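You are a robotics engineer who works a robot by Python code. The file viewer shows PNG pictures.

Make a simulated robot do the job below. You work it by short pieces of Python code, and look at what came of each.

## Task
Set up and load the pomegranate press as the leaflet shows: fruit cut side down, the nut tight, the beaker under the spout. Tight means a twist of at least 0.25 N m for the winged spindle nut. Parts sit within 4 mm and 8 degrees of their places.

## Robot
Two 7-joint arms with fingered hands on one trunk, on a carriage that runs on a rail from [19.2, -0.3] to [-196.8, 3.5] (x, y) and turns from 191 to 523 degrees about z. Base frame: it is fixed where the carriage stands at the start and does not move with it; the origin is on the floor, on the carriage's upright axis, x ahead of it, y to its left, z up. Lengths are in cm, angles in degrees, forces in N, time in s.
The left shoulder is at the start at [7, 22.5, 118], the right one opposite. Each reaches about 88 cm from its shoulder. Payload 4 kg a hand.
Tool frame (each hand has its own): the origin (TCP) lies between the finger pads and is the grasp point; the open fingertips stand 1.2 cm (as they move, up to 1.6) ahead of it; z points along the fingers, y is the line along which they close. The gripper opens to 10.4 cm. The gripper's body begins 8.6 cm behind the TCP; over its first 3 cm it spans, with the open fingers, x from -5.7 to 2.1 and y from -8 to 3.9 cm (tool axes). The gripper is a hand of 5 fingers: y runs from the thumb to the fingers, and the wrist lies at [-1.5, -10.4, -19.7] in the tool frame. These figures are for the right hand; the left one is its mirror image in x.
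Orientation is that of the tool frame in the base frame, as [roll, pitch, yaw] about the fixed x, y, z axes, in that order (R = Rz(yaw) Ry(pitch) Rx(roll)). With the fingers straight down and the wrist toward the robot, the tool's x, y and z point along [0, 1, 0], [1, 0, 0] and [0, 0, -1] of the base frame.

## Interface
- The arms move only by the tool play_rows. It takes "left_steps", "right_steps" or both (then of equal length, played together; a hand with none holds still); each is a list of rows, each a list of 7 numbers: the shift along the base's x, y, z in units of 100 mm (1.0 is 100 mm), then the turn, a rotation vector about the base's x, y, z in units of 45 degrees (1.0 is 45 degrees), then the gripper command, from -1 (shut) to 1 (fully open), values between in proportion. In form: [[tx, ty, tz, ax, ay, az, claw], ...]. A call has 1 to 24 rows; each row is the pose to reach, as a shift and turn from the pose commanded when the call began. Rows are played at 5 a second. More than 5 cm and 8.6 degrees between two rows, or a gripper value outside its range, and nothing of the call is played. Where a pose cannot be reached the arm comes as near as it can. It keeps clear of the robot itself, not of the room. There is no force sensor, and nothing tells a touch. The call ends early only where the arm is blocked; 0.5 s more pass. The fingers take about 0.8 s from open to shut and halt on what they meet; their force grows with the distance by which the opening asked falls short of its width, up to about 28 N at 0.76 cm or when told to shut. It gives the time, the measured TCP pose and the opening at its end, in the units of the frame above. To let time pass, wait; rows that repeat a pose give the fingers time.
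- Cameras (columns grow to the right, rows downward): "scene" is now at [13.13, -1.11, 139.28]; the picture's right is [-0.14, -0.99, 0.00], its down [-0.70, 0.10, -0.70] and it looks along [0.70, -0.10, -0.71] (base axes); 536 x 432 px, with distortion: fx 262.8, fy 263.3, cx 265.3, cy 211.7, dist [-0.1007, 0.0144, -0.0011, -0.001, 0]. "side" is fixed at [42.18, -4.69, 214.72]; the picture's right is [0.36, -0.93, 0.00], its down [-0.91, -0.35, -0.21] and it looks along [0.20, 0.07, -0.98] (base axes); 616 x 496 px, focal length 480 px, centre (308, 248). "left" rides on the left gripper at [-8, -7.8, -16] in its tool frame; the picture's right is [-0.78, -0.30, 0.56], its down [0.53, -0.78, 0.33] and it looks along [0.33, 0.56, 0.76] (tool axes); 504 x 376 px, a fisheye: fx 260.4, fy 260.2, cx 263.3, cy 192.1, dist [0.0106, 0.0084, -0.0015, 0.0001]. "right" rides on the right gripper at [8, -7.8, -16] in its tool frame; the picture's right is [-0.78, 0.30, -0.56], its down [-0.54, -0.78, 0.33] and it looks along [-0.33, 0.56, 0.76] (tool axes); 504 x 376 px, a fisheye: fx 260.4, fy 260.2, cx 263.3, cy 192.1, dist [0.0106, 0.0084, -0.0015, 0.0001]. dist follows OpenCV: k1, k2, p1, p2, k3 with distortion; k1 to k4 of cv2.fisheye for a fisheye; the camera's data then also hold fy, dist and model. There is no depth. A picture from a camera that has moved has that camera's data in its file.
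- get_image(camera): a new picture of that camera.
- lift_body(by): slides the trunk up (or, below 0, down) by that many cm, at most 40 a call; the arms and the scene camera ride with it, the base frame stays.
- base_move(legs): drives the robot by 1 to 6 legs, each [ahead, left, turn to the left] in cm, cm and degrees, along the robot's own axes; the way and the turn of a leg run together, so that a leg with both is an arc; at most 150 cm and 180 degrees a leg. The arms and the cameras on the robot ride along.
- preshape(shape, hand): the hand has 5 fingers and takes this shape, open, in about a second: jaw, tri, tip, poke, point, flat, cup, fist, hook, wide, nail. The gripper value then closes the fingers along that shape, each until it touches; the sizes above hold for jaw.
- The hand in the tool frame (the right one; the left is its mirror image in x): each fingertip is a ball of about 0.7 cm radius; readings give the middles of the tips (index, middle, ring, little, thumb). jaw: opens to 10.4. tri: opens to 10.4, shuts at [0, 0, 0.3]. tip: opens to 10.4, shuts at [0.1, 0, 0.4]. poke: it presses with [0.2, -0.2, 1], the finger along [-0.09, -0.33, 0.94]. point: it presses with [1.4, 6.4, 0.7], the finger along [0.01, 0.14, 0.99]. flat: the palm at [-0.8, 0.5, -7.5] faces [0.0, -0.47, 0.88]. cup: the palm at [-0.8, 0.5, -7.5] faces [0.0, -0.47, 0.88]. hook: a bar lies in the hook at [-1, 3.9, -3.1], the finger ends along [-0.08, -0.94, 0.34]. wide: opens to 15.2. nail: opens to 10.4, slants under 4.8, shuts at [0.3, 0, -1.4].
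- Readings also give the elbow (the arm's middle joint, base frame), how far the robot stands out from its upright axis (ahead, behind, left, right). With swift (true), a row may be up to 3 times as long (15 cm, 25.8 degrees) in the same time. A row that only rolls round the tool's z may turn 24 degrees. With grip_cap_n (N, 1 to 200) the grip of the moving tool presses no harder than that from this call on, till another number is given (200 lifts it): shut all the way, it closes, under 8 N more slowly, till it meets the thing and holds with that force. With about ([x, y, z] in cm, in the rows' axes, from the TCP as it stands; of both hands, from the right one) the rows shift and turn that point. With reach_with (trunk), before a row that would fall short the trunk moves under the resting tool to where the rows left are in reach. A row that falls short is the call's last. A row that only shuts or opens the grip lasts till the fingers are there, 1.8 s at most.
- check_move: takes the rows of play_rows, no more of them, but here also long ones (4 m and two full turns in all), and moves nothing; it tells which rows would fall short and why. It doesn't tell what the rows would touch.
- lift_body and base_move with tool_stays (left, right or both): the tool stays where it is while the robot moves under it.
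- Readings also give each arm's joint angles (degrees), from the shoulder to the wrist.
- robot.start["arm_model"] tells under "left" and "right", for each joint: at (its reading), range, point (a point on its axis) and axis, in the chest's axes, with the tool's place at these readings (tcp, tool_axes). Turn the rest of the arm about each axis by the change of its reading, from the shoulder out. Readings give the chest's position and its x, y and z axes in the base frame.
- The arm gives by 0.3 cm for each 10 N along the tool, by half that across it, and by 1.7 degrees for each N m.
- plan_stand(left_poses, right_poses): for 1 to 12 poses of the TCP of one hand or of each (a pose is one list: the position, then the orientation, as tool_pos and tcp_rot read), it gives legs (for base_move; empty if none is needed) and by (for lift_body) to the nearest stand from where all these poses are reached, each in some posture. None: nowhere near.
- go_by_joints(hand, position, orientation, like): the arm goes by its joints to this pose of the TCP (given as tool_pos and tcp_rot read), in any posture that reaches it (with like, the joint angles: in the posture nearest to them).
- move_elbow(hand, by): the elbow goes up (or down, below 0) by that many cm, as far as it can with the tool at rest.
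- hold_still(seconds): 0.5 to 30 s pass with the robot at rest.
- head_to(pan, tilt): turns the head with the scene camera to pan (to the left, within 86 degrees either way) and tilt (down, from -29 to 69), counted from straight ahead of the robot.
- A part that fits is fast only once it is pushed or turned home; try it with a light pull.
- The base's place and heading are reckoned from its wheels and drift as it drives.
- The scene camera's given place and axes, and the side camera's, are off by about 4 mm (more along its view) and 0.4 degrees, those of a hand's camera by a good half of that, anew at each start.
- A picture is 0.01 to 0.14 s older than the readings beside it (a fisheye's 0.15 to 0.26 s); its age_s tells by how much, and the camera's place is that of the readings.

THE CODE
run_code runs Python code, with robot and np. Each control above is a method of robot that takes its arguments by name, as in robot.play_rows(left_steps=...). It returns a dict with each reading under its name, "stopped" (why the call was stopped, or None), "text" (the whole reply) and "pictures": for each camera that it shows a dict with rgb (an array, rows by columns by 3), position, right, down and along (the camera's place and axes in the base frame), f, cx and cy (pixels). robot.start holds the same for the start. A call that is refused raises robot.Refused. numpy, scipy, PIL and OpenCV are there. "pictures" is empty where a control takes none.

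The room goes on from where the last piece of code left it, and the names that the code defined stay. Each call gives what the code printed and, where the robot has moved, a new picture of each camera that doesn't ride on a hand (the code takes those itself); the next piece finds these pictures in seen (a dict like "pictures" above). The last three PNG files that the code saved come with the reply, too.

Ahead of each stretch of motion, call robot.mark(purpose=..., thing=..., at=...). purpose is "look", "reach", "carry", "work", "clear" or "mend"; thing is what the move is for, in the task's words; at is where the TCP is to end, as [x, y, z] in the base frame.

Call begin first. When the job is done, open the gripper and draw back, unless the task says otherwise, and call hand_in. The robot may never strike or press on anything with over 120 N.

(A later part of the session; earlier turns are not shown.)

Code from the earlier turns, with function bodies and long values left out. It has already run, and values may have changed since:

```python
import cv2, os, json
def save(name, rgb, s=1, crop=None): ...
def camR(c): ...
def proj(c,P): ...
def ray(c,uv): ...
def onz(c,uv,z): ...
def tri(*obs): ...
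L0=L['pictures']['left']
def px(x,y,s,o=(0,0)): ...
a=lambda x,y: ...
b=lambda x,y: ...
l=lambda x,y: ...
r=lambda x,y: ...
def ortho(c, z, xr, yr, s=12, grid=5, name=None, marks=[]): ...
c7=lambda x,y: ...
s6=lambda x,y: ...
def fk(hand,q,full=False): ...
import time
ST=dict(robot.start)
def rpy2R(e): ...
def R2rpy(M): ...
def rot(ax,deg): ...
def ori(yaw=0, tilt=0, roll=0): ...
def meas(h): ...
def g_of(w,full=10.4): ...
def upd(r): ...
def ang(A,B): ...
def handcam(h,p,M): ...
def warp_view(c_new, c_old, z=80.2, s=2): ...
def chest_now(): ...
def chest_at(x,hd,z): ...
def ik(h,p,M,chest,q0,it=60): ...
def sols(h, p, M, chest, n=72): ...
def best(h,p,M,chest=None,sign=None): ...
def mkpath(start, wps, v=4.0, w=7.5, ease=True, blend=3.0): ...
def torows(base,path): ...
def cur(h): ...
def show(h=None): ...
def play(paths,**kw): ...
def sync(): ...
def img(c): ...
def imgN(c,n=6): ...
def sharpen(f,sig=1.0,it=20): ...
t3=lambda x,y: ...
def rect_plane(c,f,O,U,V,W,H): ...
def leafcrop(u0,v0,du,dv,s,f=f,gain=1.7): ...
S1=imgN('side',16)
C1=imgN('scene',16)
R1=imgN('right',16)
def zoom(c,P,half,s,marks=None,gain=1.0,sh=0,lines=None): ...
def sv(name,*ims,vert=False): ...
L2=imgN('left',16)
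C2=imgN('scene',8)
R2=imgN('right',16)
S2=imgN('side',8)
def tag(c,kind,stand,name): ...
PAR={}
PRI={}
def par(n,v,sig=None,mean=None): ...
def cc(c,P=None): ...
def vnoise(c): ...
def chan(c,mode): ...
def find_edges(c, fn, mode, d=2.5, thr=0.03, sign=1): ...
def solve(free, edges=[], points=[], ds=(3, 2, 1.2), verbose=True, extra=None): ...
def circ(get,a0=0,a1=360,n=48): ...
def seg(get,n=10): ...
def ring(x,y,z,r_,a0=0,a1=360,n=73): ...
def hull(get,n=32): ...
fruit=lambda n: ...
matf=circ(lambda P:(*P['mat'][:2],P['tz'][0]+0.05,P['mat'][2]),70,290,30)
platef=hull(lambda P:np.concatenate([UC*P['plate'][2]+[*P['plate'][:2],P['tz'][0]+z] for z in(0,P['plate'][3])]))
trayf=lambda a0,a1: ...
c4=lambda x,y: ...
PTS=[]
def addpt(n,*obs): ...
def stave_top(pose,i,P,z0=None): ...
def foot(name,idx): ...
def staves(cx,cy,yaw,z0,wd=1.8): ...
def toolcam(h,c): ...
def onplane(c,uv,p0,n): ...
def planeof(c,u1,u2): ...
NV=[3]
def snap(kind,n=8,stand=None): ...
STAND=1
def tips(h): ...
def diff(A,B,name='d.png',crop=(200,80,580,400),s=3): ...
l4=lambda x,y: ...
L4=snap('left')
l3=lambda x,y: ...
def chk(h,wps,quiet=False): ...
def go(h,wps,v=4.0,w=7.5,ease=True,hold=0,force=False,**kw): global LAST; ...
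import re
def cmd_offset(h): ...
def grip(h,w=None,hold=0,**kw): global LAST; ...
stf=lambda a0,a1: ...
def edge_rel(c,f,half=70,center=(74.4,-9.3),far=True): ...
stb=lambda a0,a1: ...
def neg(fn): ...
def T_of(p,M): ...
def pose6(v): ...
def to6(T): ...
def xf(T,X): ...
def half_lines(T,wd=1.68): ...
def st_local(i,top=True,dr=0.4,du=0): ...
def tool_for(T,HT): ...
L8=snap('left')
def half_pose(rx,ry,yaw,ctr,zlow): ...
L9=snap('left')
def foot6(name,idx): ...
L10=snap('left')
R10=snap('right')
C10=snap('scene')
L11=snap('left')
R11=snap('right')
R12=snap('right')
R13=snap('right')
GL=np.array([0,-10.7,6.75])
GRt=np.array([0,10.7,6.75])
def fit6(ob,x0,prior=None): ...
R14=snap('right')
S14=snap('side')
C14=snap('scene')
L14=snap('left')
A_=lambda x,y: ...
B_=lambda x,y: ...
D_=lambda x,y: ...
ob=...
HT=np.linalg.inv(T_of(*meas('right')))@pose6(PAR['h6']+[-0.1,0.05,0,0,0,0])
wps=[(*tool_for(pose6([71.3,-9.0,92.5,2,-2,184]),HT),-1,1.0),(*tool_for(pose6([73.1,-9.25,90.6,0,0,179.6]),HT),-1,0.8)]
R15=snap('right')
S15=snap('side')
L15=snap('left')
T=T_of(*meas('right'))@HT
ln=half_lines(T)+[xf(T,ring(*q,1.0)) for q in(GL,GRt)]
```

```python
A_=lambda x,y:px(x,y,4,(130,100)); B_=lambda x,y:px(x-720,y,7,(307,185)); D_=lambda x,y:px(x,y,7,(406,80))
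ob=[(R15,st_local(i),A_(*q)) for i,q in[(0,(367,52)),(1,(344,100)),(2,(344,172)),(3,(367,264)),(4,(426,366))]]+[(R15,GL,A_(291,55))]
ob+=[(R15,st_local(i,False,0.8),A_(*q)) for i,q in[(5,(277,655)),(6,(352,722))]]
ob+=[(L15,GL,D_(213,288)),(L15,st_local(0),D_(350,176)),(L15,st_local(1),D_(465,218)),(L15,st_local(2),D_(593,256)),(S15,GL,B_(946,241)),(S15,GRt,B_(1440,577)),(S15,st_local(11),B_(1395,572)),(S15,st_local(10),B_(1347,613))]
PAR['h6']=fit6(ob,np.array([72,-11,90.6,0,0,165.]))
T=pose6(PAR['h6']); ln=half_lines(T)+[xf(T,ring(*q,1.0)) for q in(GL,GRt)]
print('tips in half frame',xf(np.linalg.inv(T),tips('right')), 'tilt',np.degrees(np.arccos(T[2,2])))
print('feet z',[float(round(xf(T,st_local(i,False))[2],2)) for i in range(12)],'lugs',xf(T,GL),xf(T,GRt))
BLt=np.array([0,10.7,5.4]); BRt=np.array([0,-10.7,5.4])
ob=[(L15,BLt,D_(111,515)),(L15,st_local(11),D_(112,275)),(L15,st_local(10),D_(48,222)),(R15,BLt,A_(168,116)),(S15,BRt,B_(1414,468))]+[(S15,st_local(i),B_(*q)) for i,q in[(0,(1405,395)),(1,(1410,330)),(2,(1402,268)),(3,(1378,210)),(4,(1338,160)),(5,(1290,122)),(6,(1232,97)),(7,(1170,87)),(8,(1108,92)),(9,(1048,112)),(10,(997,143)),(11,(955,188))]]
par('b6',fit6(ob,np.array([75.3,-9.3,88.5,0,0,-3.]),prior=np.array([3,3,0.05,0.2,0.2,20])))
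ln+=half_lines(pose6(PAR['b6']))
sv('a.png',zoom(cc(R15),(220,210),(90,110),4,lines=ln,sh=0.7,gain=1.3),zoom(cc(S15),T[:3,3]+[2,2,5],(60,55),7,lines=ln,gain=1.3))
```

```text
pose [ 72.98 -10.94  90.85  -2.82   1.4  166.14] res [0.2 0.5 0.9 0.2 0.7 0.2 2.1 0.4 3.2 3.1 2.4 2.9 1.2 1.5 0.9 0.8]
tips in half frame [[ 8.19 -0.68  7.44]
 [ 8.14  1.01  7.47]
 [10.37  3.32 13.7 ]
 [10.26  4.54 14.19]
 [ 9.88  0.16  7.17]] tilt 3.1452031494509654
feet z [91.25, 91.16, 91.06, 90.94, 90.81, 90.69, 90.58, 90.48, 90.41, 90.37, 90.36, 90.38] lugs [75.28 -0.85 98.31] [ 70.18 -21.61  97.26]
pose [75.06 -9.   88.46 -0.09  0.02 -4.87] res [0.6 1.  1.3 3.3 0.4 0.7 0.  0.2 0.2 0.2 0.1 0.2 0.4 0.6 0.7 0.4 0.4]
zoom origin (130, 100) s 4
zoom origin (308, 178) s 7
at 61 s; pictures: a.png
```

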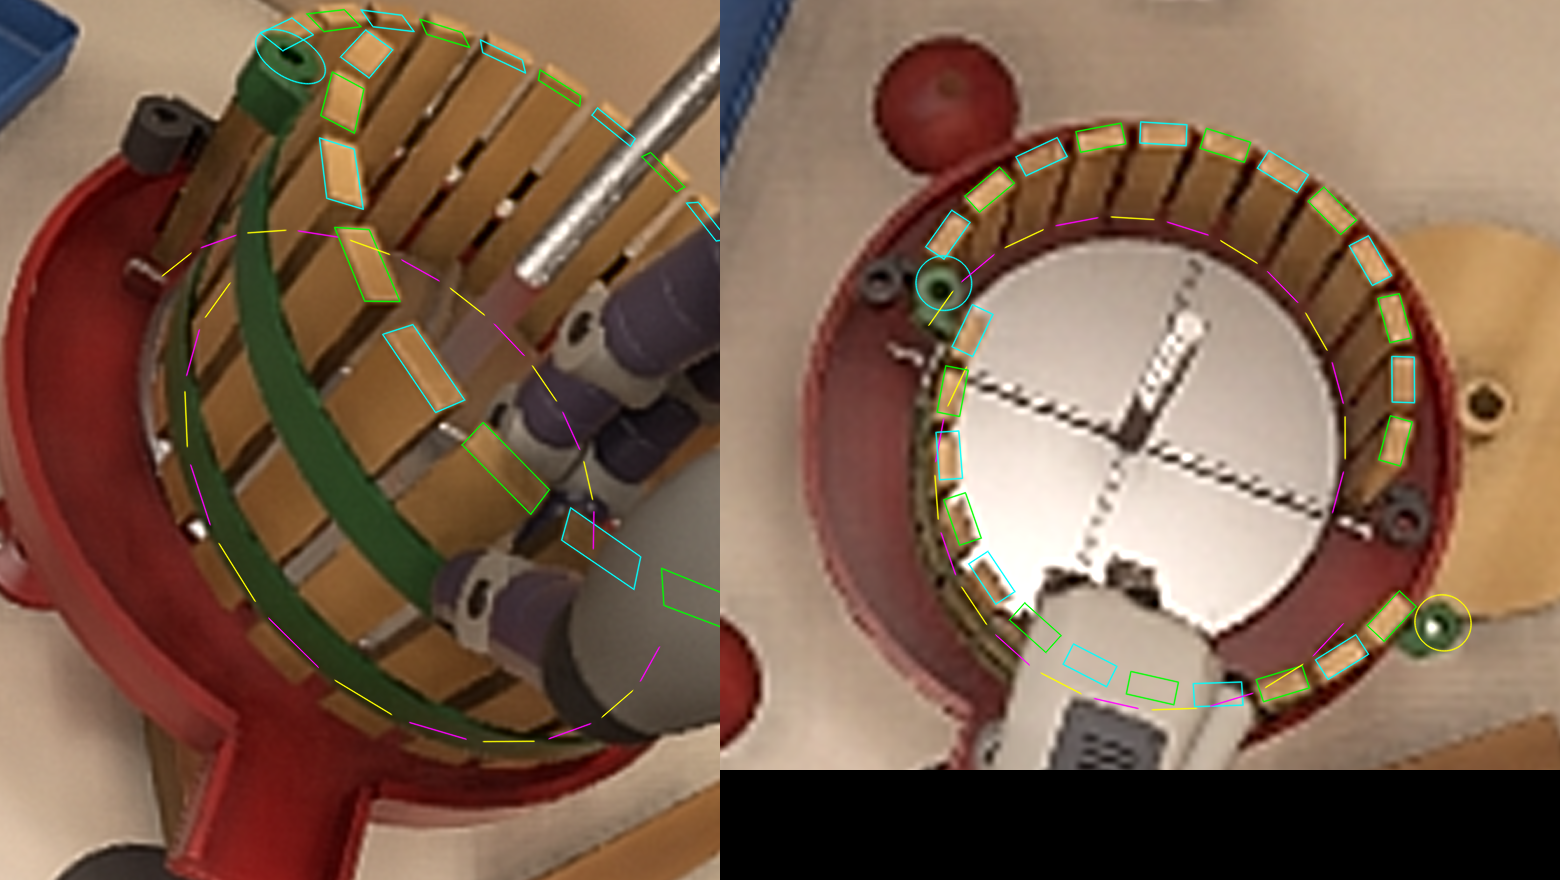

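```python
HT=np.linalg.inv(T_of(*meas('right')))@pose6(PAR['h6'])
wps=[(*tool_for(pose6([73.0,-9.9,90.9,-1.5,1,174]),HT),-1,0.6),(*tool_for(pose6([73.15,-9.4,89.6,0,0,178]),HT),-1,0.6),(*tool_for(pose6([73.2,-9.3,88.45,0,0,179.6]),HT),-1,0.5)]
for w_ in wps: print(w_[0],R2rpy(w_[1]))
go('right',wps,w=1.6,hold=2)
R16=snap('right'); S16=snap('side'); C16=snap('scene'); L16=snap('left'); print(ST['right_fingertips'])
T=T_of(*meas('right'))@HT; ln=half_lines(T)+[xf(T,ring(*q,1.0)) for q in(GL,GRt)]
sv('a.png',zoom(cc(R16),(220,210),(90,110),4,lines=ln,sh=0.7,gain=1.3),zoom(cc(S16),T[:3,3]+[0,0,5],(60,55),7,lines=ln,gain=1.3))
sv('b.png',zoom(cc(L16),(455,150),(49,70),7,lines=ln,gain=1.3,sh=0.9))
```

```text
[63.91 -9.32 98.34] [163.99  -3.21  97.29]
[64.18 -9.26 97.21] [165.31  -1.98 101.22]
[64.23 -9.41 96.06] [165.31  -1.98 102.82]
right pos [64.27 -9.43 96.5 ] rpy [165.0, -2.0, 102.7] w 0.23 | err [ 0.04 -0.02  0.44] 0.3 deg q [78.6, 30.6, -78.3, 130.5, -142.4, 81.8, -108.0] elb [45.12, -46.27, 106.64]
[[0.65, 0.87, 0.43], [-0.77, 0.63, 0.22], [-2.53, -0.45, -6.51], [-3.72, -0.48, -7.07], [0.1, -0.97, 0.16]]
zoom origin (130, 100) s 4
zoom origin (307, 186) s 7
zoom origin (406, 80) s 7
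at 64 s; pictures: scene, side, a.png, b.png
```

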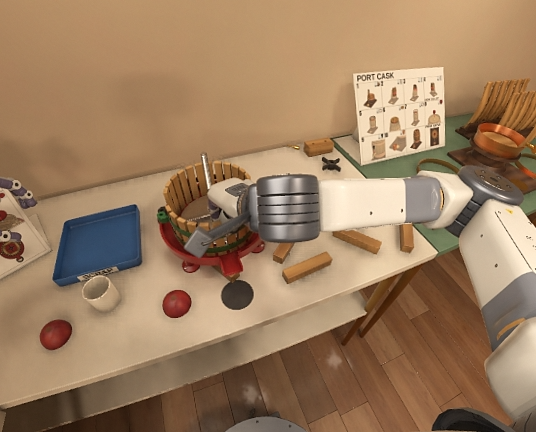

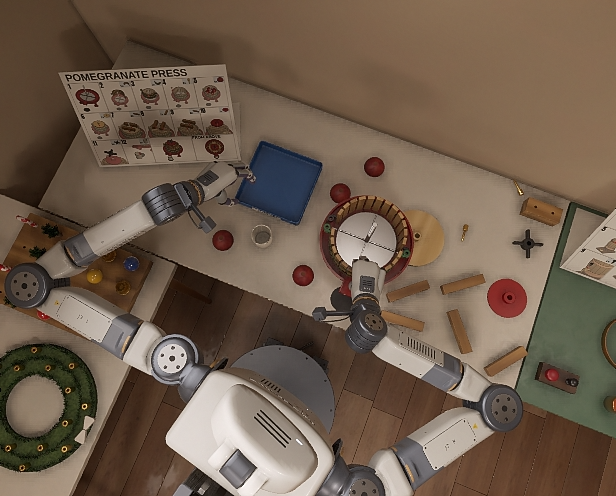

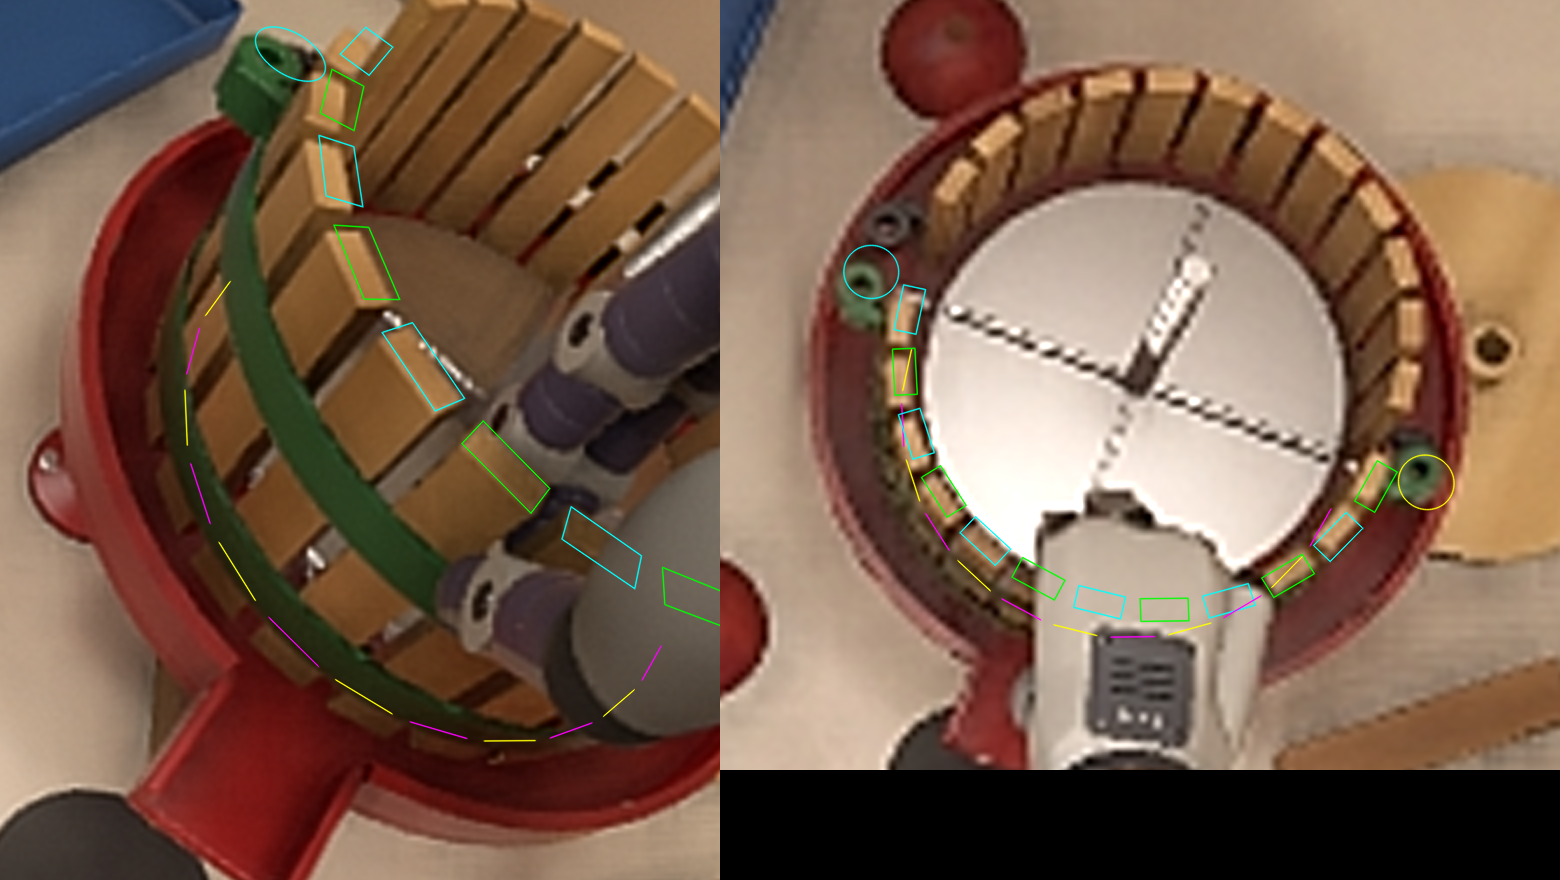

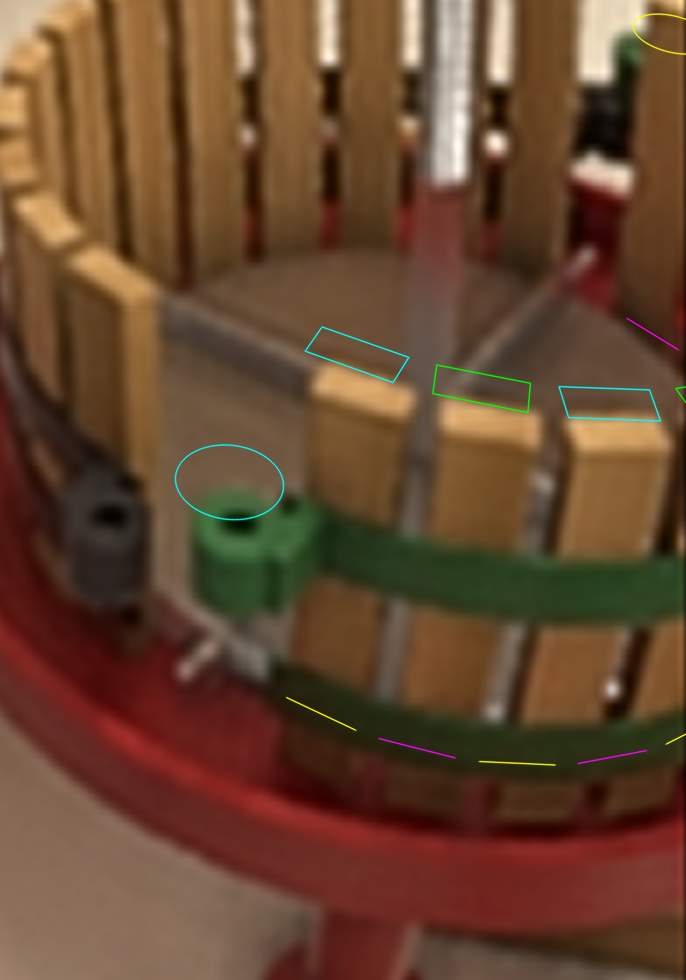

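```python
p,M,g=cur('right')
go('right',[(p+[0.3,0.02,0.35],M,-1,0.4),(p+[1.38,0.08,0.35],rot('z',-2.5)@M,-1,0.35)],w=1.0,hold=2)
R17=snap('right'); S17=snap('side'); C17=snap('scene'); L17=snap('left'); print(ST['right_fingertips'])
T=pose6([74.5,-9.3,88.5,0,0,179.7]); ln=half_lines(T)+[xf(T,ring(*q,1.0)) for q in(GL,GRt)]
sv('a.png',zoom(cc(R17),(220,210),(90,110),4,lines=ln,sh=0.7,gain=1.3),zoom(cc(S17),T[:3,3]+[0,0,5],(60,55),7,lines=ln,gain=1.3))
sv('b.png',zoom(cc(L17),(455,150),(49,70),7,lines=ln,gain=1.6,sh=0.9))
```

```text
right pos [65.64 -9.3  96.35] rpy [165.4, -1.9, 100.1] w 0.24 | err [ 0.03  0.03 -0.06] 0.2 deg q [79.0, 28.7, -78.5, 127.9, -142.8, 83.4, -106.9] elb [45.92, -44.91, 107.16]
[[0.68, 0.85, 0.52], [-0.77, 0.63, 0.22], [-2.53, -0.45, -6.51], [-3.72, -0.48, -7.07], [0.07, -1.1, 0.33]]
zoom origin (130, 100) s 4
zoom origin (308, 182) s 7
zoom origin (406, 80) s 7
at 66 s; pictures: scene, side, a.png, b.png
```

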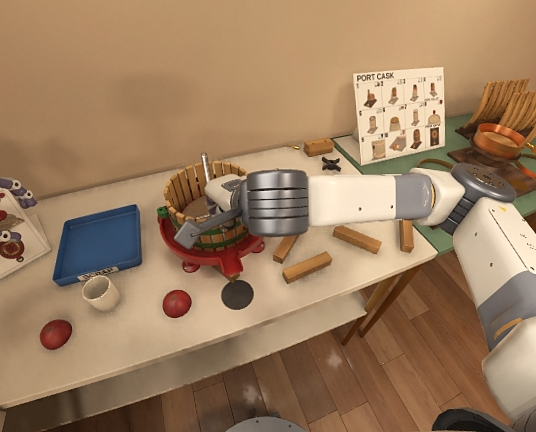

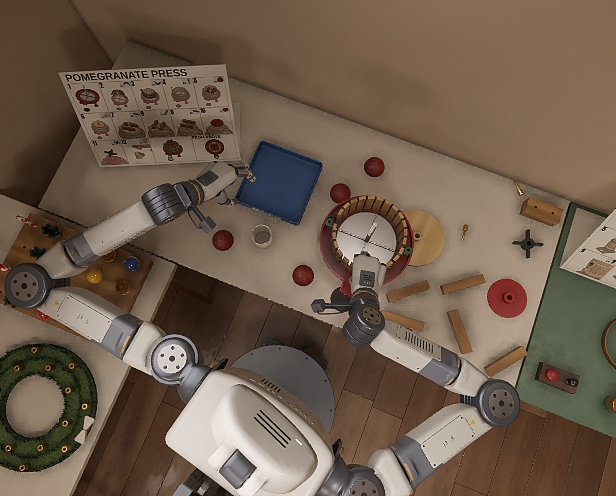

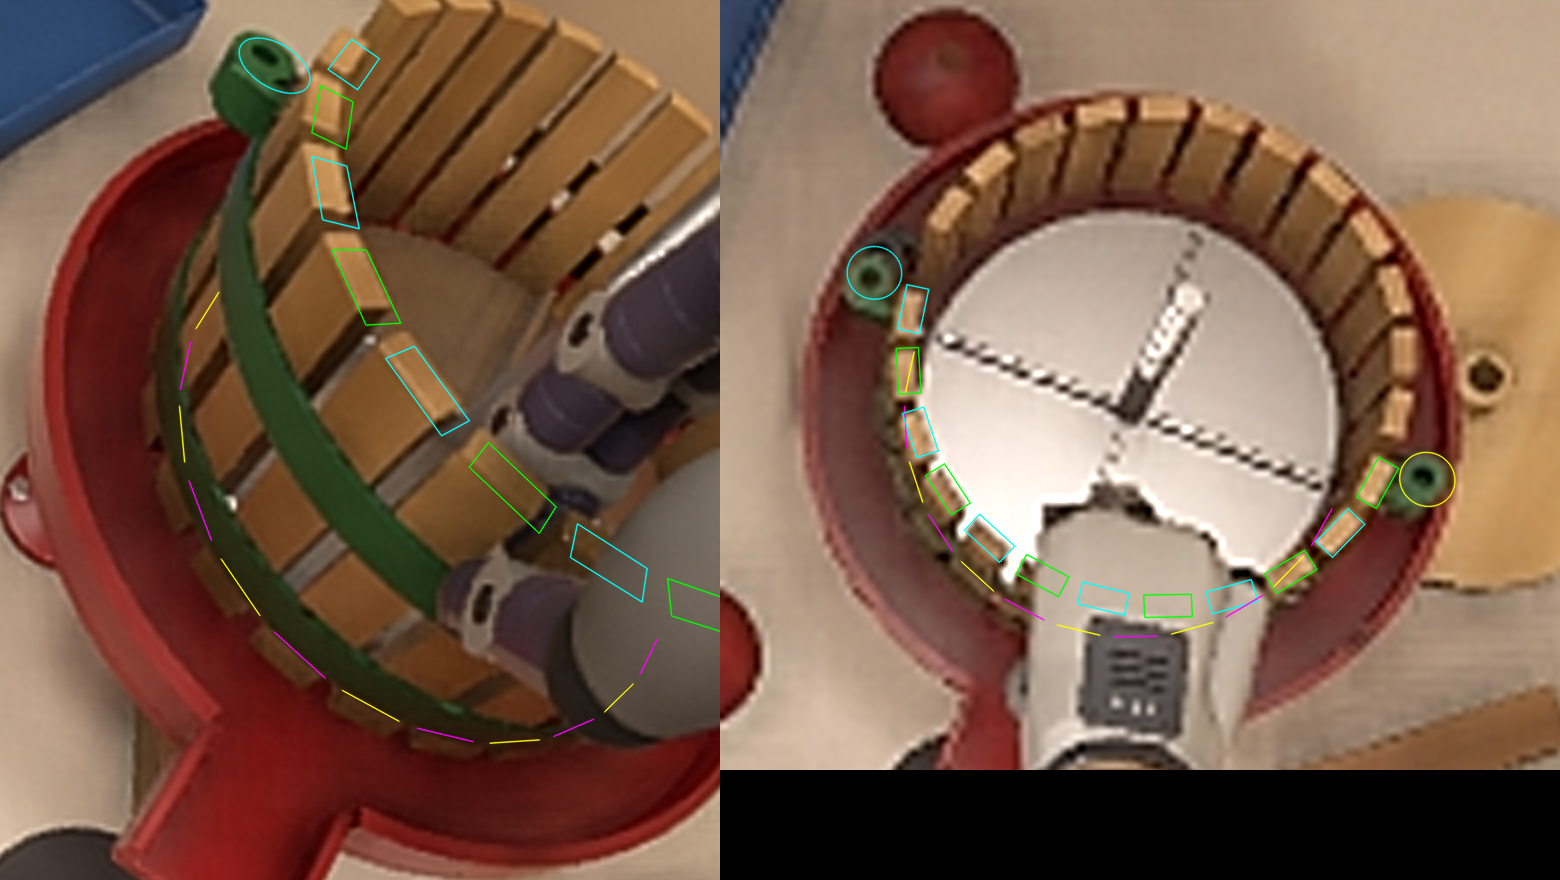

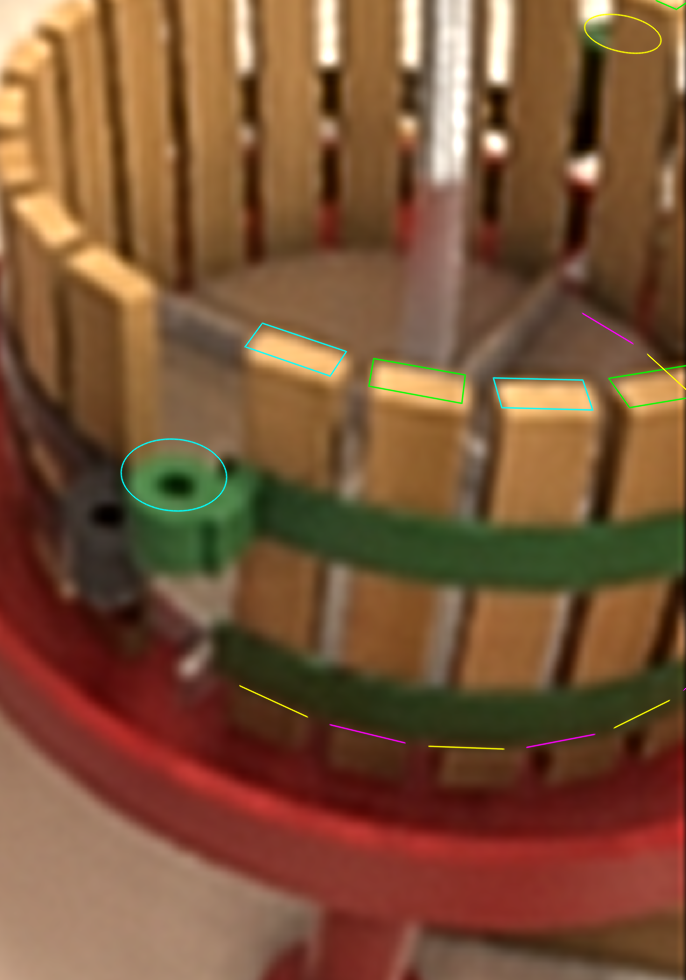

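```python
def mirror_view(c):
    o=dict(c); f=c['f32']; A=np.array([[-1,0,2*c['cx']],[0,1,0]],float); o['f32']=cv2.warpAffine(f,A,(504,376),flags=cv2.INTER_CUBIC|cv2.WARP_INVERSE_MAP); return o
Rm_=mirror_view(R2)
sv('a.png',zoom(L0,(175,250),(150,120),2.8,sh=0.9,gain=1.4),zoom(Rm_,(175,250),(150,120),2.8,sh=0.6,gain=1.2))
sv('b.png',zoom(L0,(240,185),(35,45),9,sh=0.9,gain=1.6),zoom(Rm_,(240,185),(35,45),9,sh=0.6,gain=1.3))
sv('c.png',zoom(L0,(290,305),(35,35),9,sh=0.9,gain=1.5),zoom(Rm_,(290,305),(35,35),9,sh=0.6,gain=1.2))
```

```text
zoom origin (25, 130) s 2.8
zoom origin (25, 130) s 2.8
zoom origin (205, 140) s 9
zoom origin (205, 140) s 9
zoom origin (255, 270) s 9
zoom origin (255, 270) s 9
at 66 s; pictures: a.png, b.png, c.png
```

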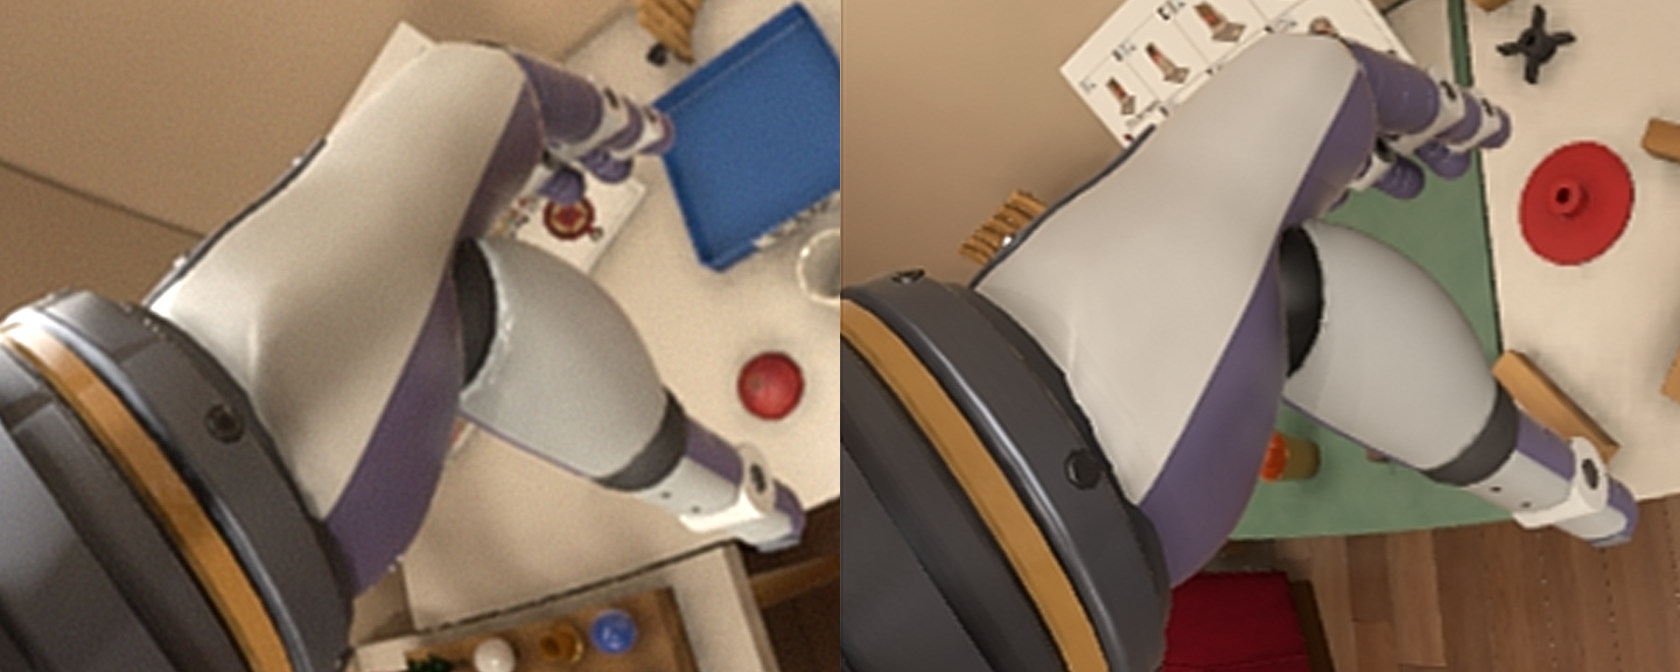

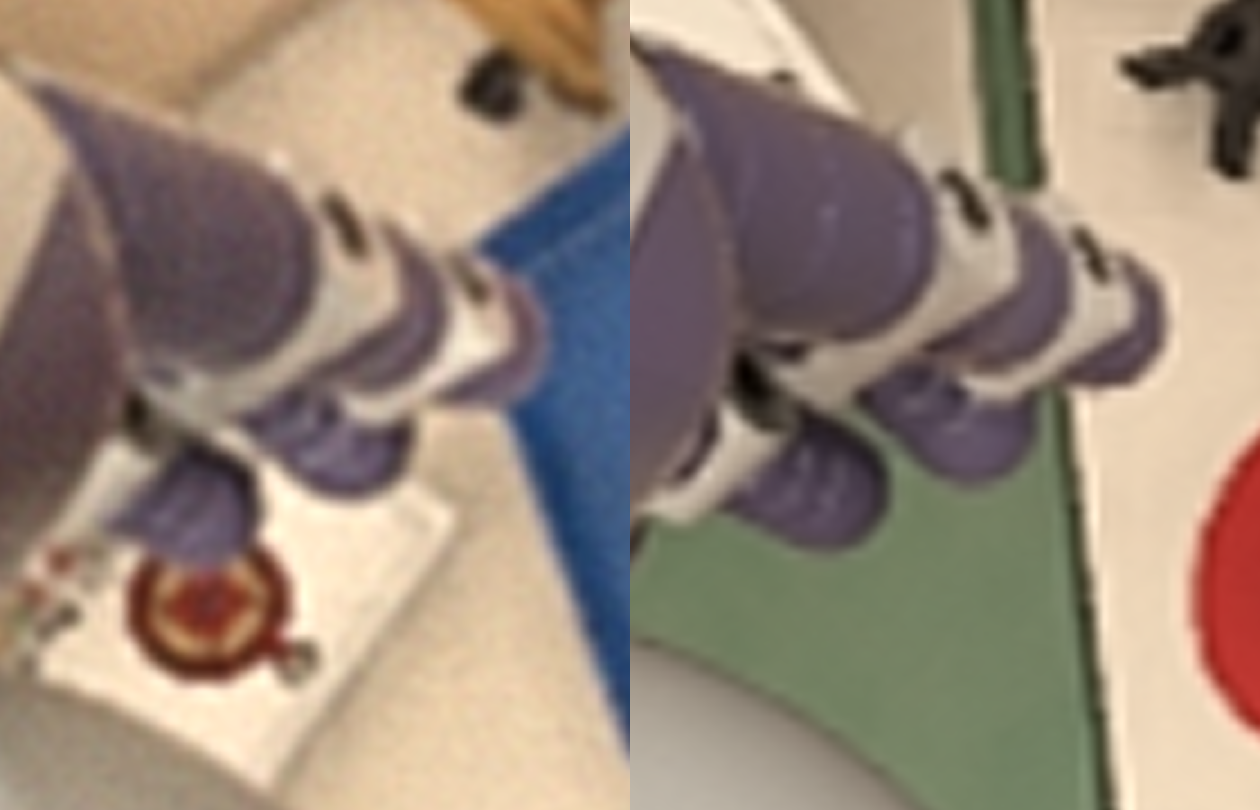

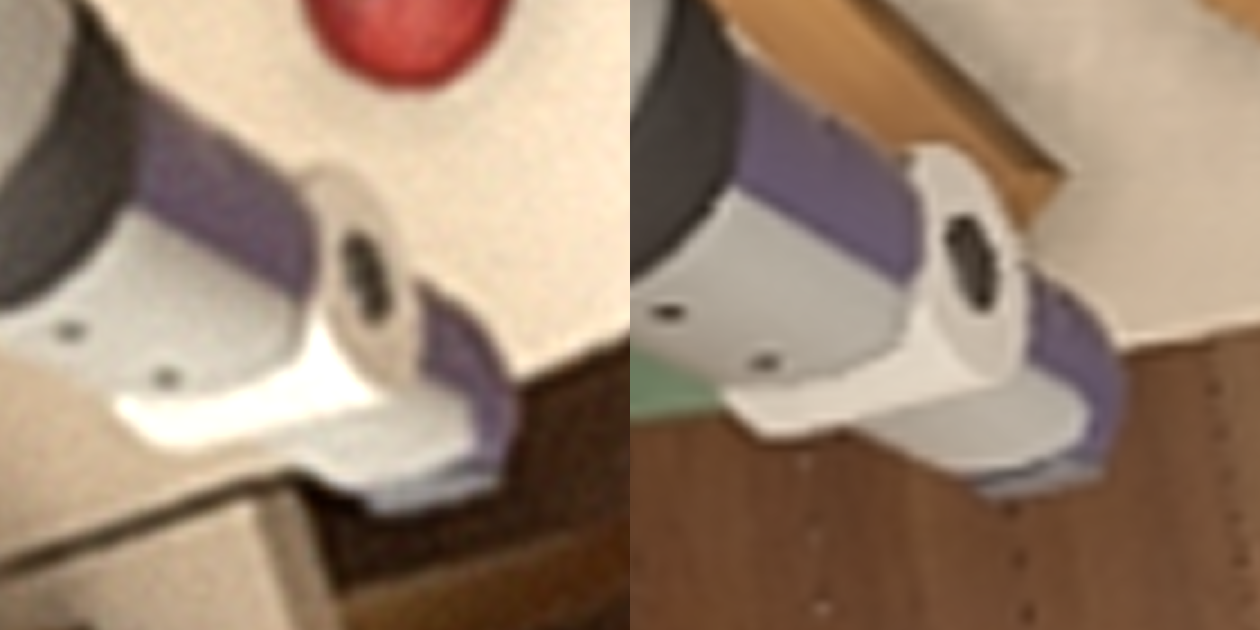

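```python
from scipy.sparse import lil_matrix
class Track(dict):
    def __init__(s,d): super().__init__(d); s.used=set()
    def __getitem__(s,k): s.used.add(k); return super().__getitem__(k)
    def get(s,k,d=None):
        if k in s: s.used.add(k)
        return super().get(k,d)
def solve(free,edges=[],points=[],ds=(3,2,1.2),verbose=True,blocks=[],iters=6,cs=1.0):
    free=list(dict.fromkeys(free)); cut=np.cumsum([0]+[len(PAR[n]) for n in free]); ix={n:slice(cut[i],cut[i+1]) for i,n in enumerate(free)}; N=cut[-1]
    for d in(ds if edges else(0,)):
        B=[]
        for e in edges:
            i,uv,n=find_edges(e[0],e[1],e[2],d); sg=e[3] if len(e)>3 else 0.6
            B.append((e[0],(lambda P,k,fn=e[1],i=i,uv=uv,n=n,sg=sg:((proj(k,fn(P,k)[0])[i]-uv)*n).sum(1)/sg),sg,'e'))
        for o in points:
            sg=o[3] if len(o)>3 else 0.4; B.append((o[0],(lambda P,k,o=o,sg=sg:(proj(k,o[1](P))[0]-o[2])/sg),sg,'p'))
        for fb in blocks: B.append((None,(lambda P,k,fb=fb:np.atleast_1d(fb(P))),1,'b'))
        ev=lambda b_,P:b_[1](P,cc(b_[0],P) if b_[0] is not None else None)
        deps=[]
        for b_ in B:
            t_=Track(PAR); ev(b_,t_); deps.append([n for n in t_.used if n in ix])
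        for it in range(iters):
            H=np.zeros((N,N)); g=np.zeros(N); RS=[]
            for b_,dp in zip(B,deps):
                r0=ev(b_,PAR); RS.append(r0)
                if len(r0)==0 or not dp: continue
                cols=[];J=[]; k0=cc(b_[0]) if b_[0] is not None else None
                for n in dp:
                    iscam=n.startswith(('cam_','v_','stand'))
                    for j in range(len(PAR[n])):
                        P=dict(PAR); v=PAR[n].copy(); v[j]+=1e-4; P[n]=v
                        J.append(((ev(b_,P) if iscam else b_[1](P,k0))-r0)/1e-4); cols.append(ix[n].start+j)
                J=np.array(J).T; J[np.abs(J)>2000]=0; w=1/(1+(r0/(cs*(3 if it==0 else 1.3)))**2)
                H[np.ix_(cols,cols)]+=J.T@(J*w[:,None]); g[cols]+=J.T@(w*r0)
            for n in free:
                if n in PRI: s_=ix[n]; H[s_,s_]+=np.diag(1/PRI[n][1]**2); g[s_]+=(PAR[n]-PRI[n][0])/PRI[n][1]**2
            dx=-np.linalg.solve(H+1e-3*np.eye(N),g)
            for n in free: PAR[n]=PAR[n]+dx[ix[n]]
            if np.abs(dx).max()<3e-3: break
    sd=np.sqrt(np.diag(np.linalg.pinv(H)))
    if verbose:
        for n in free:
            if not n.startswith(('v_','m_')): print(n,PAR[n],'+-',sd[ix[n]])
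        RS=[ev(b_,PAR) for b_ in B]
        s1=' '.join('%s:%d/%.2f'%(b_[0]['name'],len(x),np.median(np.abs(x))*b_[2] if len(x) else 0) for b_,x in zip(B,RS) if b_[3]=='e')
        s2=' '.join('%s:%.1f'%(b_[0]['name'],np.linalg.norm(x)*b_[2]) for b_,x in zip(B,RS) if b_[3]=='p')
        if s1: print('edges',s1)
        if s2: print('points',s2)
# nominal hand-eye from many readings
HV=[v for k_,v in list(globals().items()) if isinstance(v,dict) and 'tcp' in v and 'f32' in v and re.match(r'[LR]\d+$',k_) and k_!='L3']
for h in('left','right'):
    o=np.array([c['tcp'][1].T@(c['position']-c['tcp'][0]) for c in HV if c['kind']==h]); A=np.mean([camR(c)@c['tcp'][1] for c in HV if c['kind']==h],0); print(h,o.mean(0),o.std(0),len(o)); print(np.round(A,4).tolist())
```

```text
left [ -7.93  -7.77 -15.94] [0.08 0.1  0.07] 13
[[-0.7756, -0.2973, 0.5568], [0.5356, -0.7768, 0.3313], [0.334, 0.5552, 0.7617]]
right [  8.03  -7.84 -15.99] [0.1  0.05 0.04] 10
[[-0.776, 0.297, -0.5565], [-0.5354, -0.7766, 0.3322], [-0.3335, 0.5557, 0.7616]]
at 66 s; pictures: none, as the robot has not moved
```

```python
def ortn(A): U_,_,Vt=np.linalg.svd(A); return U_@Vt
CAMT={'left':(np.array([-8,-7.8,-16.]),ortn(np.array([[-0.7758,-0.2971,0.5566],[0.5355,-0.7767,0.3317],[0.3338,0.5554,0.7617]]))),
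      'right':(np.array([8,-7.8,-16.]),ortn(np.array([[-0.7758,0.2971,-0.5566],[-0.5355,-0.7767,0.3317],[-0.3338,0.5554,0.7617]])))}
def avgpose(c):
    if c.get('avg'): return
    k=handcam(c['kind'],*c['tcp']); c['position']=(c['position']+k['position'])/2; c['right'],c['down'],c['along']=ortn(camR(c)+camR(k)); c['avg']=True
    par('v_'+c['name'],np.zeros(6),[.05]*3+[.06]*3)
for c in HV: avgpose(c)
def snap(kind,n=8,stand=None):
    c=imgN(kind,n if kind in('left','right') else 1); NV[0]+=1; tag(c,kind,-1 if kind=='side' else (STAND if stand is None else stand),kind[0].upper()+kind[1]+str(NV[0])); vnoise(c)
    if kind in('left','right'): c['tcp']=meas(kind); c['tips']=np.array(ST[kind+'_fingertips']); avgpose(c)
    return c
def tview(c):
    k=dict(c); k['position']=CAMT[c['kind']][0]; k['right'],k['down'],k['along']=CAMT[c['kind']][1]; k['stand']=-1; k['name']='tool'+c['kind']; return k
TL,TR_=tview(L0),tview(R2)
mir=np.array([-1,1,1.]); MP=[]; MB=[]
z9=lambda x,y:px(x,y,9,(205,140)); z9b=lambda x,y:px(x,y,9,(255,270)); z28=lambda x,y:px(x,y,2.8,(25,130))
for j,(ul,ur,dist,sg) in enumerate([(z9(345,228),z9(335,200),18.4,.3),(z9(472,280),z9(462,255),20.6,.3),(z9b(367,278),z9b(342,262),16.1,.3),(z9b(68,331),z9b(38,313),14.3,.3),(z9b(167,378),z9b(135,362),15,.3),(z28(462,400),z28(443,390),10.3,.8),(z28(180,262),z28(168,241),9.8,.8),(z28(326,141),z28(315,127),12.5,.8)]):
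    n='m_%d'%j; k=cc(TL); par(n,k['position']+ray(k,ul)[0]*dist,0.8)
    MP+=[(TL,(lambda P,n=n:P[n]),ul,sg),(TR_,(lambda P,n=n:P[n]*mir),np.array([2*263.3-ur[0],ur[1]]),sg)]
fl=np.array(robot.start['left_fingertips']); frr=np.array(robot.start['right_fingertips'])
for i,ul,ur in[(1,z9(348,440),z9(340,423)),(2,z9(198,508),z9(196,490))]:
    MP+=[(TL,(lambda P,X=fl[i]:X),ul,1.2),(TR_,(lambda P,X=frr[i]:X),np.array([2*263.3-ur[0],ur[1]]),1.2)]
_el=np.radians(np.arange(0,90,4)); _t=np.radians(np.arange(0,360,5))
par('fr',[2.9,2.9,0.3],[1,1,0.5])
def fruit_pts(P):
    R_,Hc,z0=P['fr']; r_=np.concatenate([[R_*np.sqrt(max(1-(z0/Hc)**2,0.5))],R_*np.cos(_el)]); z=np.concatenate([[0],z0+Hc*np.sin(_el)])
    return np.stack([np.outer(r_,np.cos(_t)).ravel(),np.outer(r_,np.sin(_t)).ravel(),np.repeat(z,len(_t))],1)
fruit=lambda n:hull(lambda P:fruit_pts(P)+[*P[n][:2],P['tz'][0]],24)
par('disc',[82.5,-22.3,8.1,0.8])
discf=lambda a0,a1:circ(lambda P:(*P['disc'][:2],P['tz'][0]+P['disc'][3],P['disc'][2]),a0,a1,16)
ED=[(c,matf,'dark') for c in(S2,C1,C2,R1,R2,L0)]+[(R14,circ(lambda P:(*P['mat'][:2],P['tz'][0]+0.05,P['mat'][2]),30,150,16),'dark')]+[(c,platef,'red') for c in(S1,C1,C2,R1,R2)]
ED+=[(c,fruit('fC'),'red') for c in(S2,C1,C2,R1,L0,L11,R14,R15,R16,R17)]+[(c,fruit('fD'),'red') for c in(S2,C1,C2,R1,L0)]+[(c,fruit('fA'),'red') for c in(S2,L0,L2,L8,L9,L10,L11,R11)]+[(c,fruit('fB'),'red') for c in(S2,L2,L4,L11)]
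ED+=[(c,trayf(-80,80),'red') for c in(S2,C1,C2,R1,R2,L0)]
ED+=[(c,discf(-60,20),'wood') for c in(S2,C2,R2,R11,R12,R13,L8,L9,L10)]
ED+=[(c,neg(edge_rel(c,stf)),'red') for c in(S2,C2,R2)]+[(c,neg(edge_rel(c,stb,far=False)),'red') for c in(S2,C2,R2)]
A3=lambda x,y:px(x,y,3)
PTS=[p_ for p_ in PTS if not(p_[0] in(L0,R1) if False else p_[0]['name'] in('L0','R1','C1'))]
PTS=[p_ for p_ in PTS if not(p_[0]['name']=='L2' and p_[2][1]>350)]
def ap(n,c,uv,sg=0.4): PTS.append((c,(lambda P,n=n:P[n]),np.array(uv,float),sg))
ap('p_gL',R11,A3(488,417)); ap('p_gL',R12,px(444,60,4,(70,90))); ap('p_gL',L8,px(1277,45,4,(120,125)))
ap('p_dh',R11,A3(366,1092),0.7); ap('p_dh',R13,px(139,924,4,(70,90)),0.7); ap('p_h1',R13,px(1026,758,4,(70,90)))
VS=list({e[0]['name']:e[0] for e in ED+PTS if e[0]['kind']!='side'}.values())
CAL=['cam_left','cam_right','cam_scene','cam_side','stand0']+['v_'+c['name'] for c in VS]+['m_%d'%j for j in range(8)]
FEAT=['tz','mat','plate','tray','fr','fA','fB','fC','fD','disc','steel','steelb']+[n for n in PAR if n.startswith('p_')]
t=time.time(); solve(CAL+FEAT,ED,PTS+MP,ds=(4,2.5,1.3),iters=4); print(time.time()-t)
print({c['name']:PAR['v_'+c['name']].round(2).tolist() for c in VS})
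```

```text
cam_left [-0.19 -0.01 -0.26  0.03  0.02 -0.19] +- [0.05 0.05 0.08 0.08 0.1  0.07]
cam_right [-0.01  0.21 -0.11 -0.08 -0.33 -0.35] +- [0.05 0.05 0.08 0.08 0.08 0.07]
cam_scene [ 0.2  -0.19  0.66  0.32 -0.1   0.11] +- [0.12 0.15 0.11 0.12 0.1  0.09]
cam_side [ 0.23  0.74 -0.27 -0.19 -0.03 -0.06] +- [0.32 0.39 0.18 0.16 0.13 0.07]
stand0 [-0.03 -0.18  0.02] +- [0.07 0.09 0.07]
tz [80.14] +- [0.09]
mat [58.72 -9.07  3.54] +- [0.06 0.04 0.01]
plate [ 75.38 -52.     5.4    0.33] +- [0.08 0.08 0.03 0.1 ]
tray [74.45 -9.31 12.59 90.24] +- [0.08 0.04 0.04 0.1 ]
fr [2.87 2.78 0.24] +- [0.01 0.13 0.1 ]
fA [98.98 -4.49] +- [0.06 0.04]
fB [87.67  2.21] +- [0.06 0.04]
fC [60.99  3.76] +- [0.06 0.04]
fD [62.4 29. ] +- [0.08 0.07]
disc [ 82.61 -22.45   8.09   1.34] +- [0.11 0.06 0.09 0.1 ]
steel [74.52 -9.32  8.3  89.17] +- [0.07 0.04 0.03 0.11]
steelb [88.58] +- [0.13]
p_spf [74.39 -9.42 90.18] +- [0.15 0.08 0.22]
p_ribL [74.54  0.31 89.76] +- [0.14 0.1  0.21]
p_ribR [ 74.44 -19.09  89.45] +- [0.16 0.08 0.27]
p_hub [ 75.13 -51.8   82.48] +- [0.2  0.21 0.36]
p_bR [97.04  3.88 85.49] +- [0.12 0.09 0.21]
p_gL [103.99 -16.64  86.89] +- [0.1  0.05 0.12]
p_gR [103.15 -37.98  86.92] +- [0.26 0.14 0.28]
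p_h1 [102.26 -51.29  84.06] +- [0.29 0.18 0.32]
p_dh [ 82.69 -22.33  83.34] +- [0.08 0.06 0.21]
edges S2:30/0.17 C1:30/0.08 C2:30/0.07 R1:30/0.07 R2:30/0.06 L0:30/0.17 Ri34:16/0.09 S1:32/0.08 C1:32/0.07 C2:32/0.06 R1:32/0.08 R2:32/0.06 S2:24/0.12 C1:24/0.08 C2:24/0.21 R1:24/0.12 L0:24/0.44 Le25:24/0.17 Ri34:24/0.39 Ri38:24/0.51 Ri42:24/0.59 Ri46:24/0.46 S2:24/0.16 C1:24/0.18 C2:24/0.30 R1:24/0.23 L0:24/0.42 S2:24/0.18 L0:24/0.65 L2:24/0.29 Le15:24/0.18 Le19:24/0.18 Le22:24/0.19 Le25:24/0.56 Ri26:24/0.33 S2:21/0.19 L2:24/0.31 Le7:24/0.18 Le25:24/0.44 S2:30/0.07 C1:27/0.18 C2:29/0.19 R1:27/0.05 R2:29/0.07 L0:29/0.20 S2:16/0.06 C2:12/0.17 R2:16/0.06 Ri26:16/0.29 Ri29:16/0.07 Ri30:16/0.07 Le15:16/0.08 Le19:16/0.07 Le22:16/0.21 S2:24/0.08 C2:22/0.09 R2:22/0.07 S2:24/0.18 C2:24/0.18 R2:23/0.20
points S1:0.5 C2:0.2 R2:0.2 S1:0.1 C2:0.2 R2:0.2 S1:0.3 C2:0.6 R2:0.8 S1:0.1 C2:0.3 R2:0.5 S1:0.7 L2:0.1 C2:0.2 S1:0.4 L2:0.5 C2:0.5 R2:0.7 S1:0.2 R2:0.7 C2:0.9 S1:0.4 R2:0.1 C2:0.4 S1:0.5 R2:0.4 Ri26:0.9 Ri29:0.3 Le15:0.4 Ri26:0.5 Ri30:0.8 Ri30:19.5 toolleft:0.1 toolright:0.1 toolleft:0.1 toolright:0.1 toolleft:0.2 toolright:0.1 toolleft:0.1 toolright:0.1 toolleft:0.1 toolright:0.1 toolleft:0.9 toolright:0.9 toolleft:0.7 toolright:0.7 toolleft:0.4 toolright:0.4 toolleft:0.5 toolright:0.5 toolleft:0.4 toolright:0.5
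16.10348868370056
{'C1': [-0.01, -0.01, 0.0, 0.01, 0.01, -0.01], 'C2': [0.01, 0.0, 0.01, 0.0, -0.01, 0.02], 'R1': [0.05, -0.03, 0.0, -0.04, -0.09, -0.0], 'R2': [0.05, -0.06, -0.04, -0.04, -0.01, -0.11], 'L0': [-0.01, 0.03, -0.03, 0.03, -0.02, -0.02], 'Ri34': [-0.02, -0.0, 0.0, -0.0, 0.02, -0.0], 'Le25': [-0.02, 0.04, 0.01, 0.06, 0.04, -0.01], 'Ri38': [-0.04, 0.03, 0.0, 0.02, 0.02, 0.0], 'Ri42': [-0.01, 0.0, 0.05, -0.0, -0.02, 0.0], 'Ri46': [-0.0, 0.07, 0.04, 0.04, -0.02, 0.04], 'L2': [0.02, -0.03, -0.04, -0.02, -0.04, 0.01], 'Le15': [0.0, -0.04, -0.0, -0.02, -0.0, 0.04], 'Le19': [0.0, 0.05, 0.01, 0.03, 0.0, -0.03], 'Le22': [-0.03, -0.01, 0.02, -0.05, 0.04, -0.05], 'Ri26': [0.06, 0.05, -0.04, 0.02, -0.0, 0.03], 'Le7': [0.04, -0.04, -0.01, -0.02, -0.03, 0.03], 'Ri29': [0.02, -0.09, 0.01, -0.06, -0.01, -0.01], 'Ri30': [-0.06, 0.01, -0.03, 0.02, 0.05, -0.01]}
at 66 s; pictures: none, as the robot has not moved
```

```python
TZ=80.14; SP=np.array([74.5,-9.33]); FZ=88.58
Mp=ori(-60,5,-28); th=np.radians(27); e=np.array([np.cos(th),np.sin(th),0])
ball=np.array([-0.85,0.7,0.4])
b_end=np.array([*SP,92.9])+e*(9.31+0.7); p_end=b_end-Mp@ball; print(p_end,best('left',p_end,Mp))
robot.mark(purpose='mend',thing='basket half with the black hoops',at=[float(x) for x in p_end])
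go('left',[(np.array([84,6,103.]),ori(-45,8,-24),-1),(p_end+[2.6,0.3,5],Mp,-1,3.5),(p_end+[2.0,-0.1,0],Mp,-1,2.5),(p_end+[0.35,0,0],Mp,-1,0.5)],hold=2)
print(ST['left_fingertips'])
L18=snap('left'); S18=snap('side'); R18=snap('right')
TB=pose6([*SP,FZ,0,0,-0.3]); ln=half_lines(TB)
sv('a.png',zoom(cc(L18),(340,230),(160,135),4.5,lines=ln+half_lines(pose6([*SP,FZ,0,0,179.7])),marks=tips('left'),sh=0.9,gain=1.3))
sv('b.png',zoom(cc(S18),(*SP,95),(60,55),7,lines=ln,gain=1.3),zoom(cc(R18),(240,130),(90,70),4,lines=ln,sh=0.7,gain=1.3))
```

```text
[83.88 -3.72 92.79] (np.float64(50.6), array([ 75.,  36., -69.,  67., 113., -64., -18.]), array([ 62.,  31., 106.]))
left pos [84.24 -3.62 92.7 ] rpy [174.3, 27.9, 27.2] w 0.0 | err [ 0.01  0.1  -0.09] 0.1 deg q [75.6, 35.9, -69.8, 65.8, 114.1, -64.3, -18.4] elb [61.98, 31.38, 105.58]
[[-0.88, 0.18, 0.27], [0.91, 0.11, 0.2], [2.49, -0.47, -6.46], [3.75, -0.51, -6.95], [0.04, 0.05, 0.06]]
zoom origin (180, 95) s 4.5
zoom origin (308, 181) s 7
zoom origin (150, 60) s 4
at 70 s; pictures: scene, side, a.png, b.png
```

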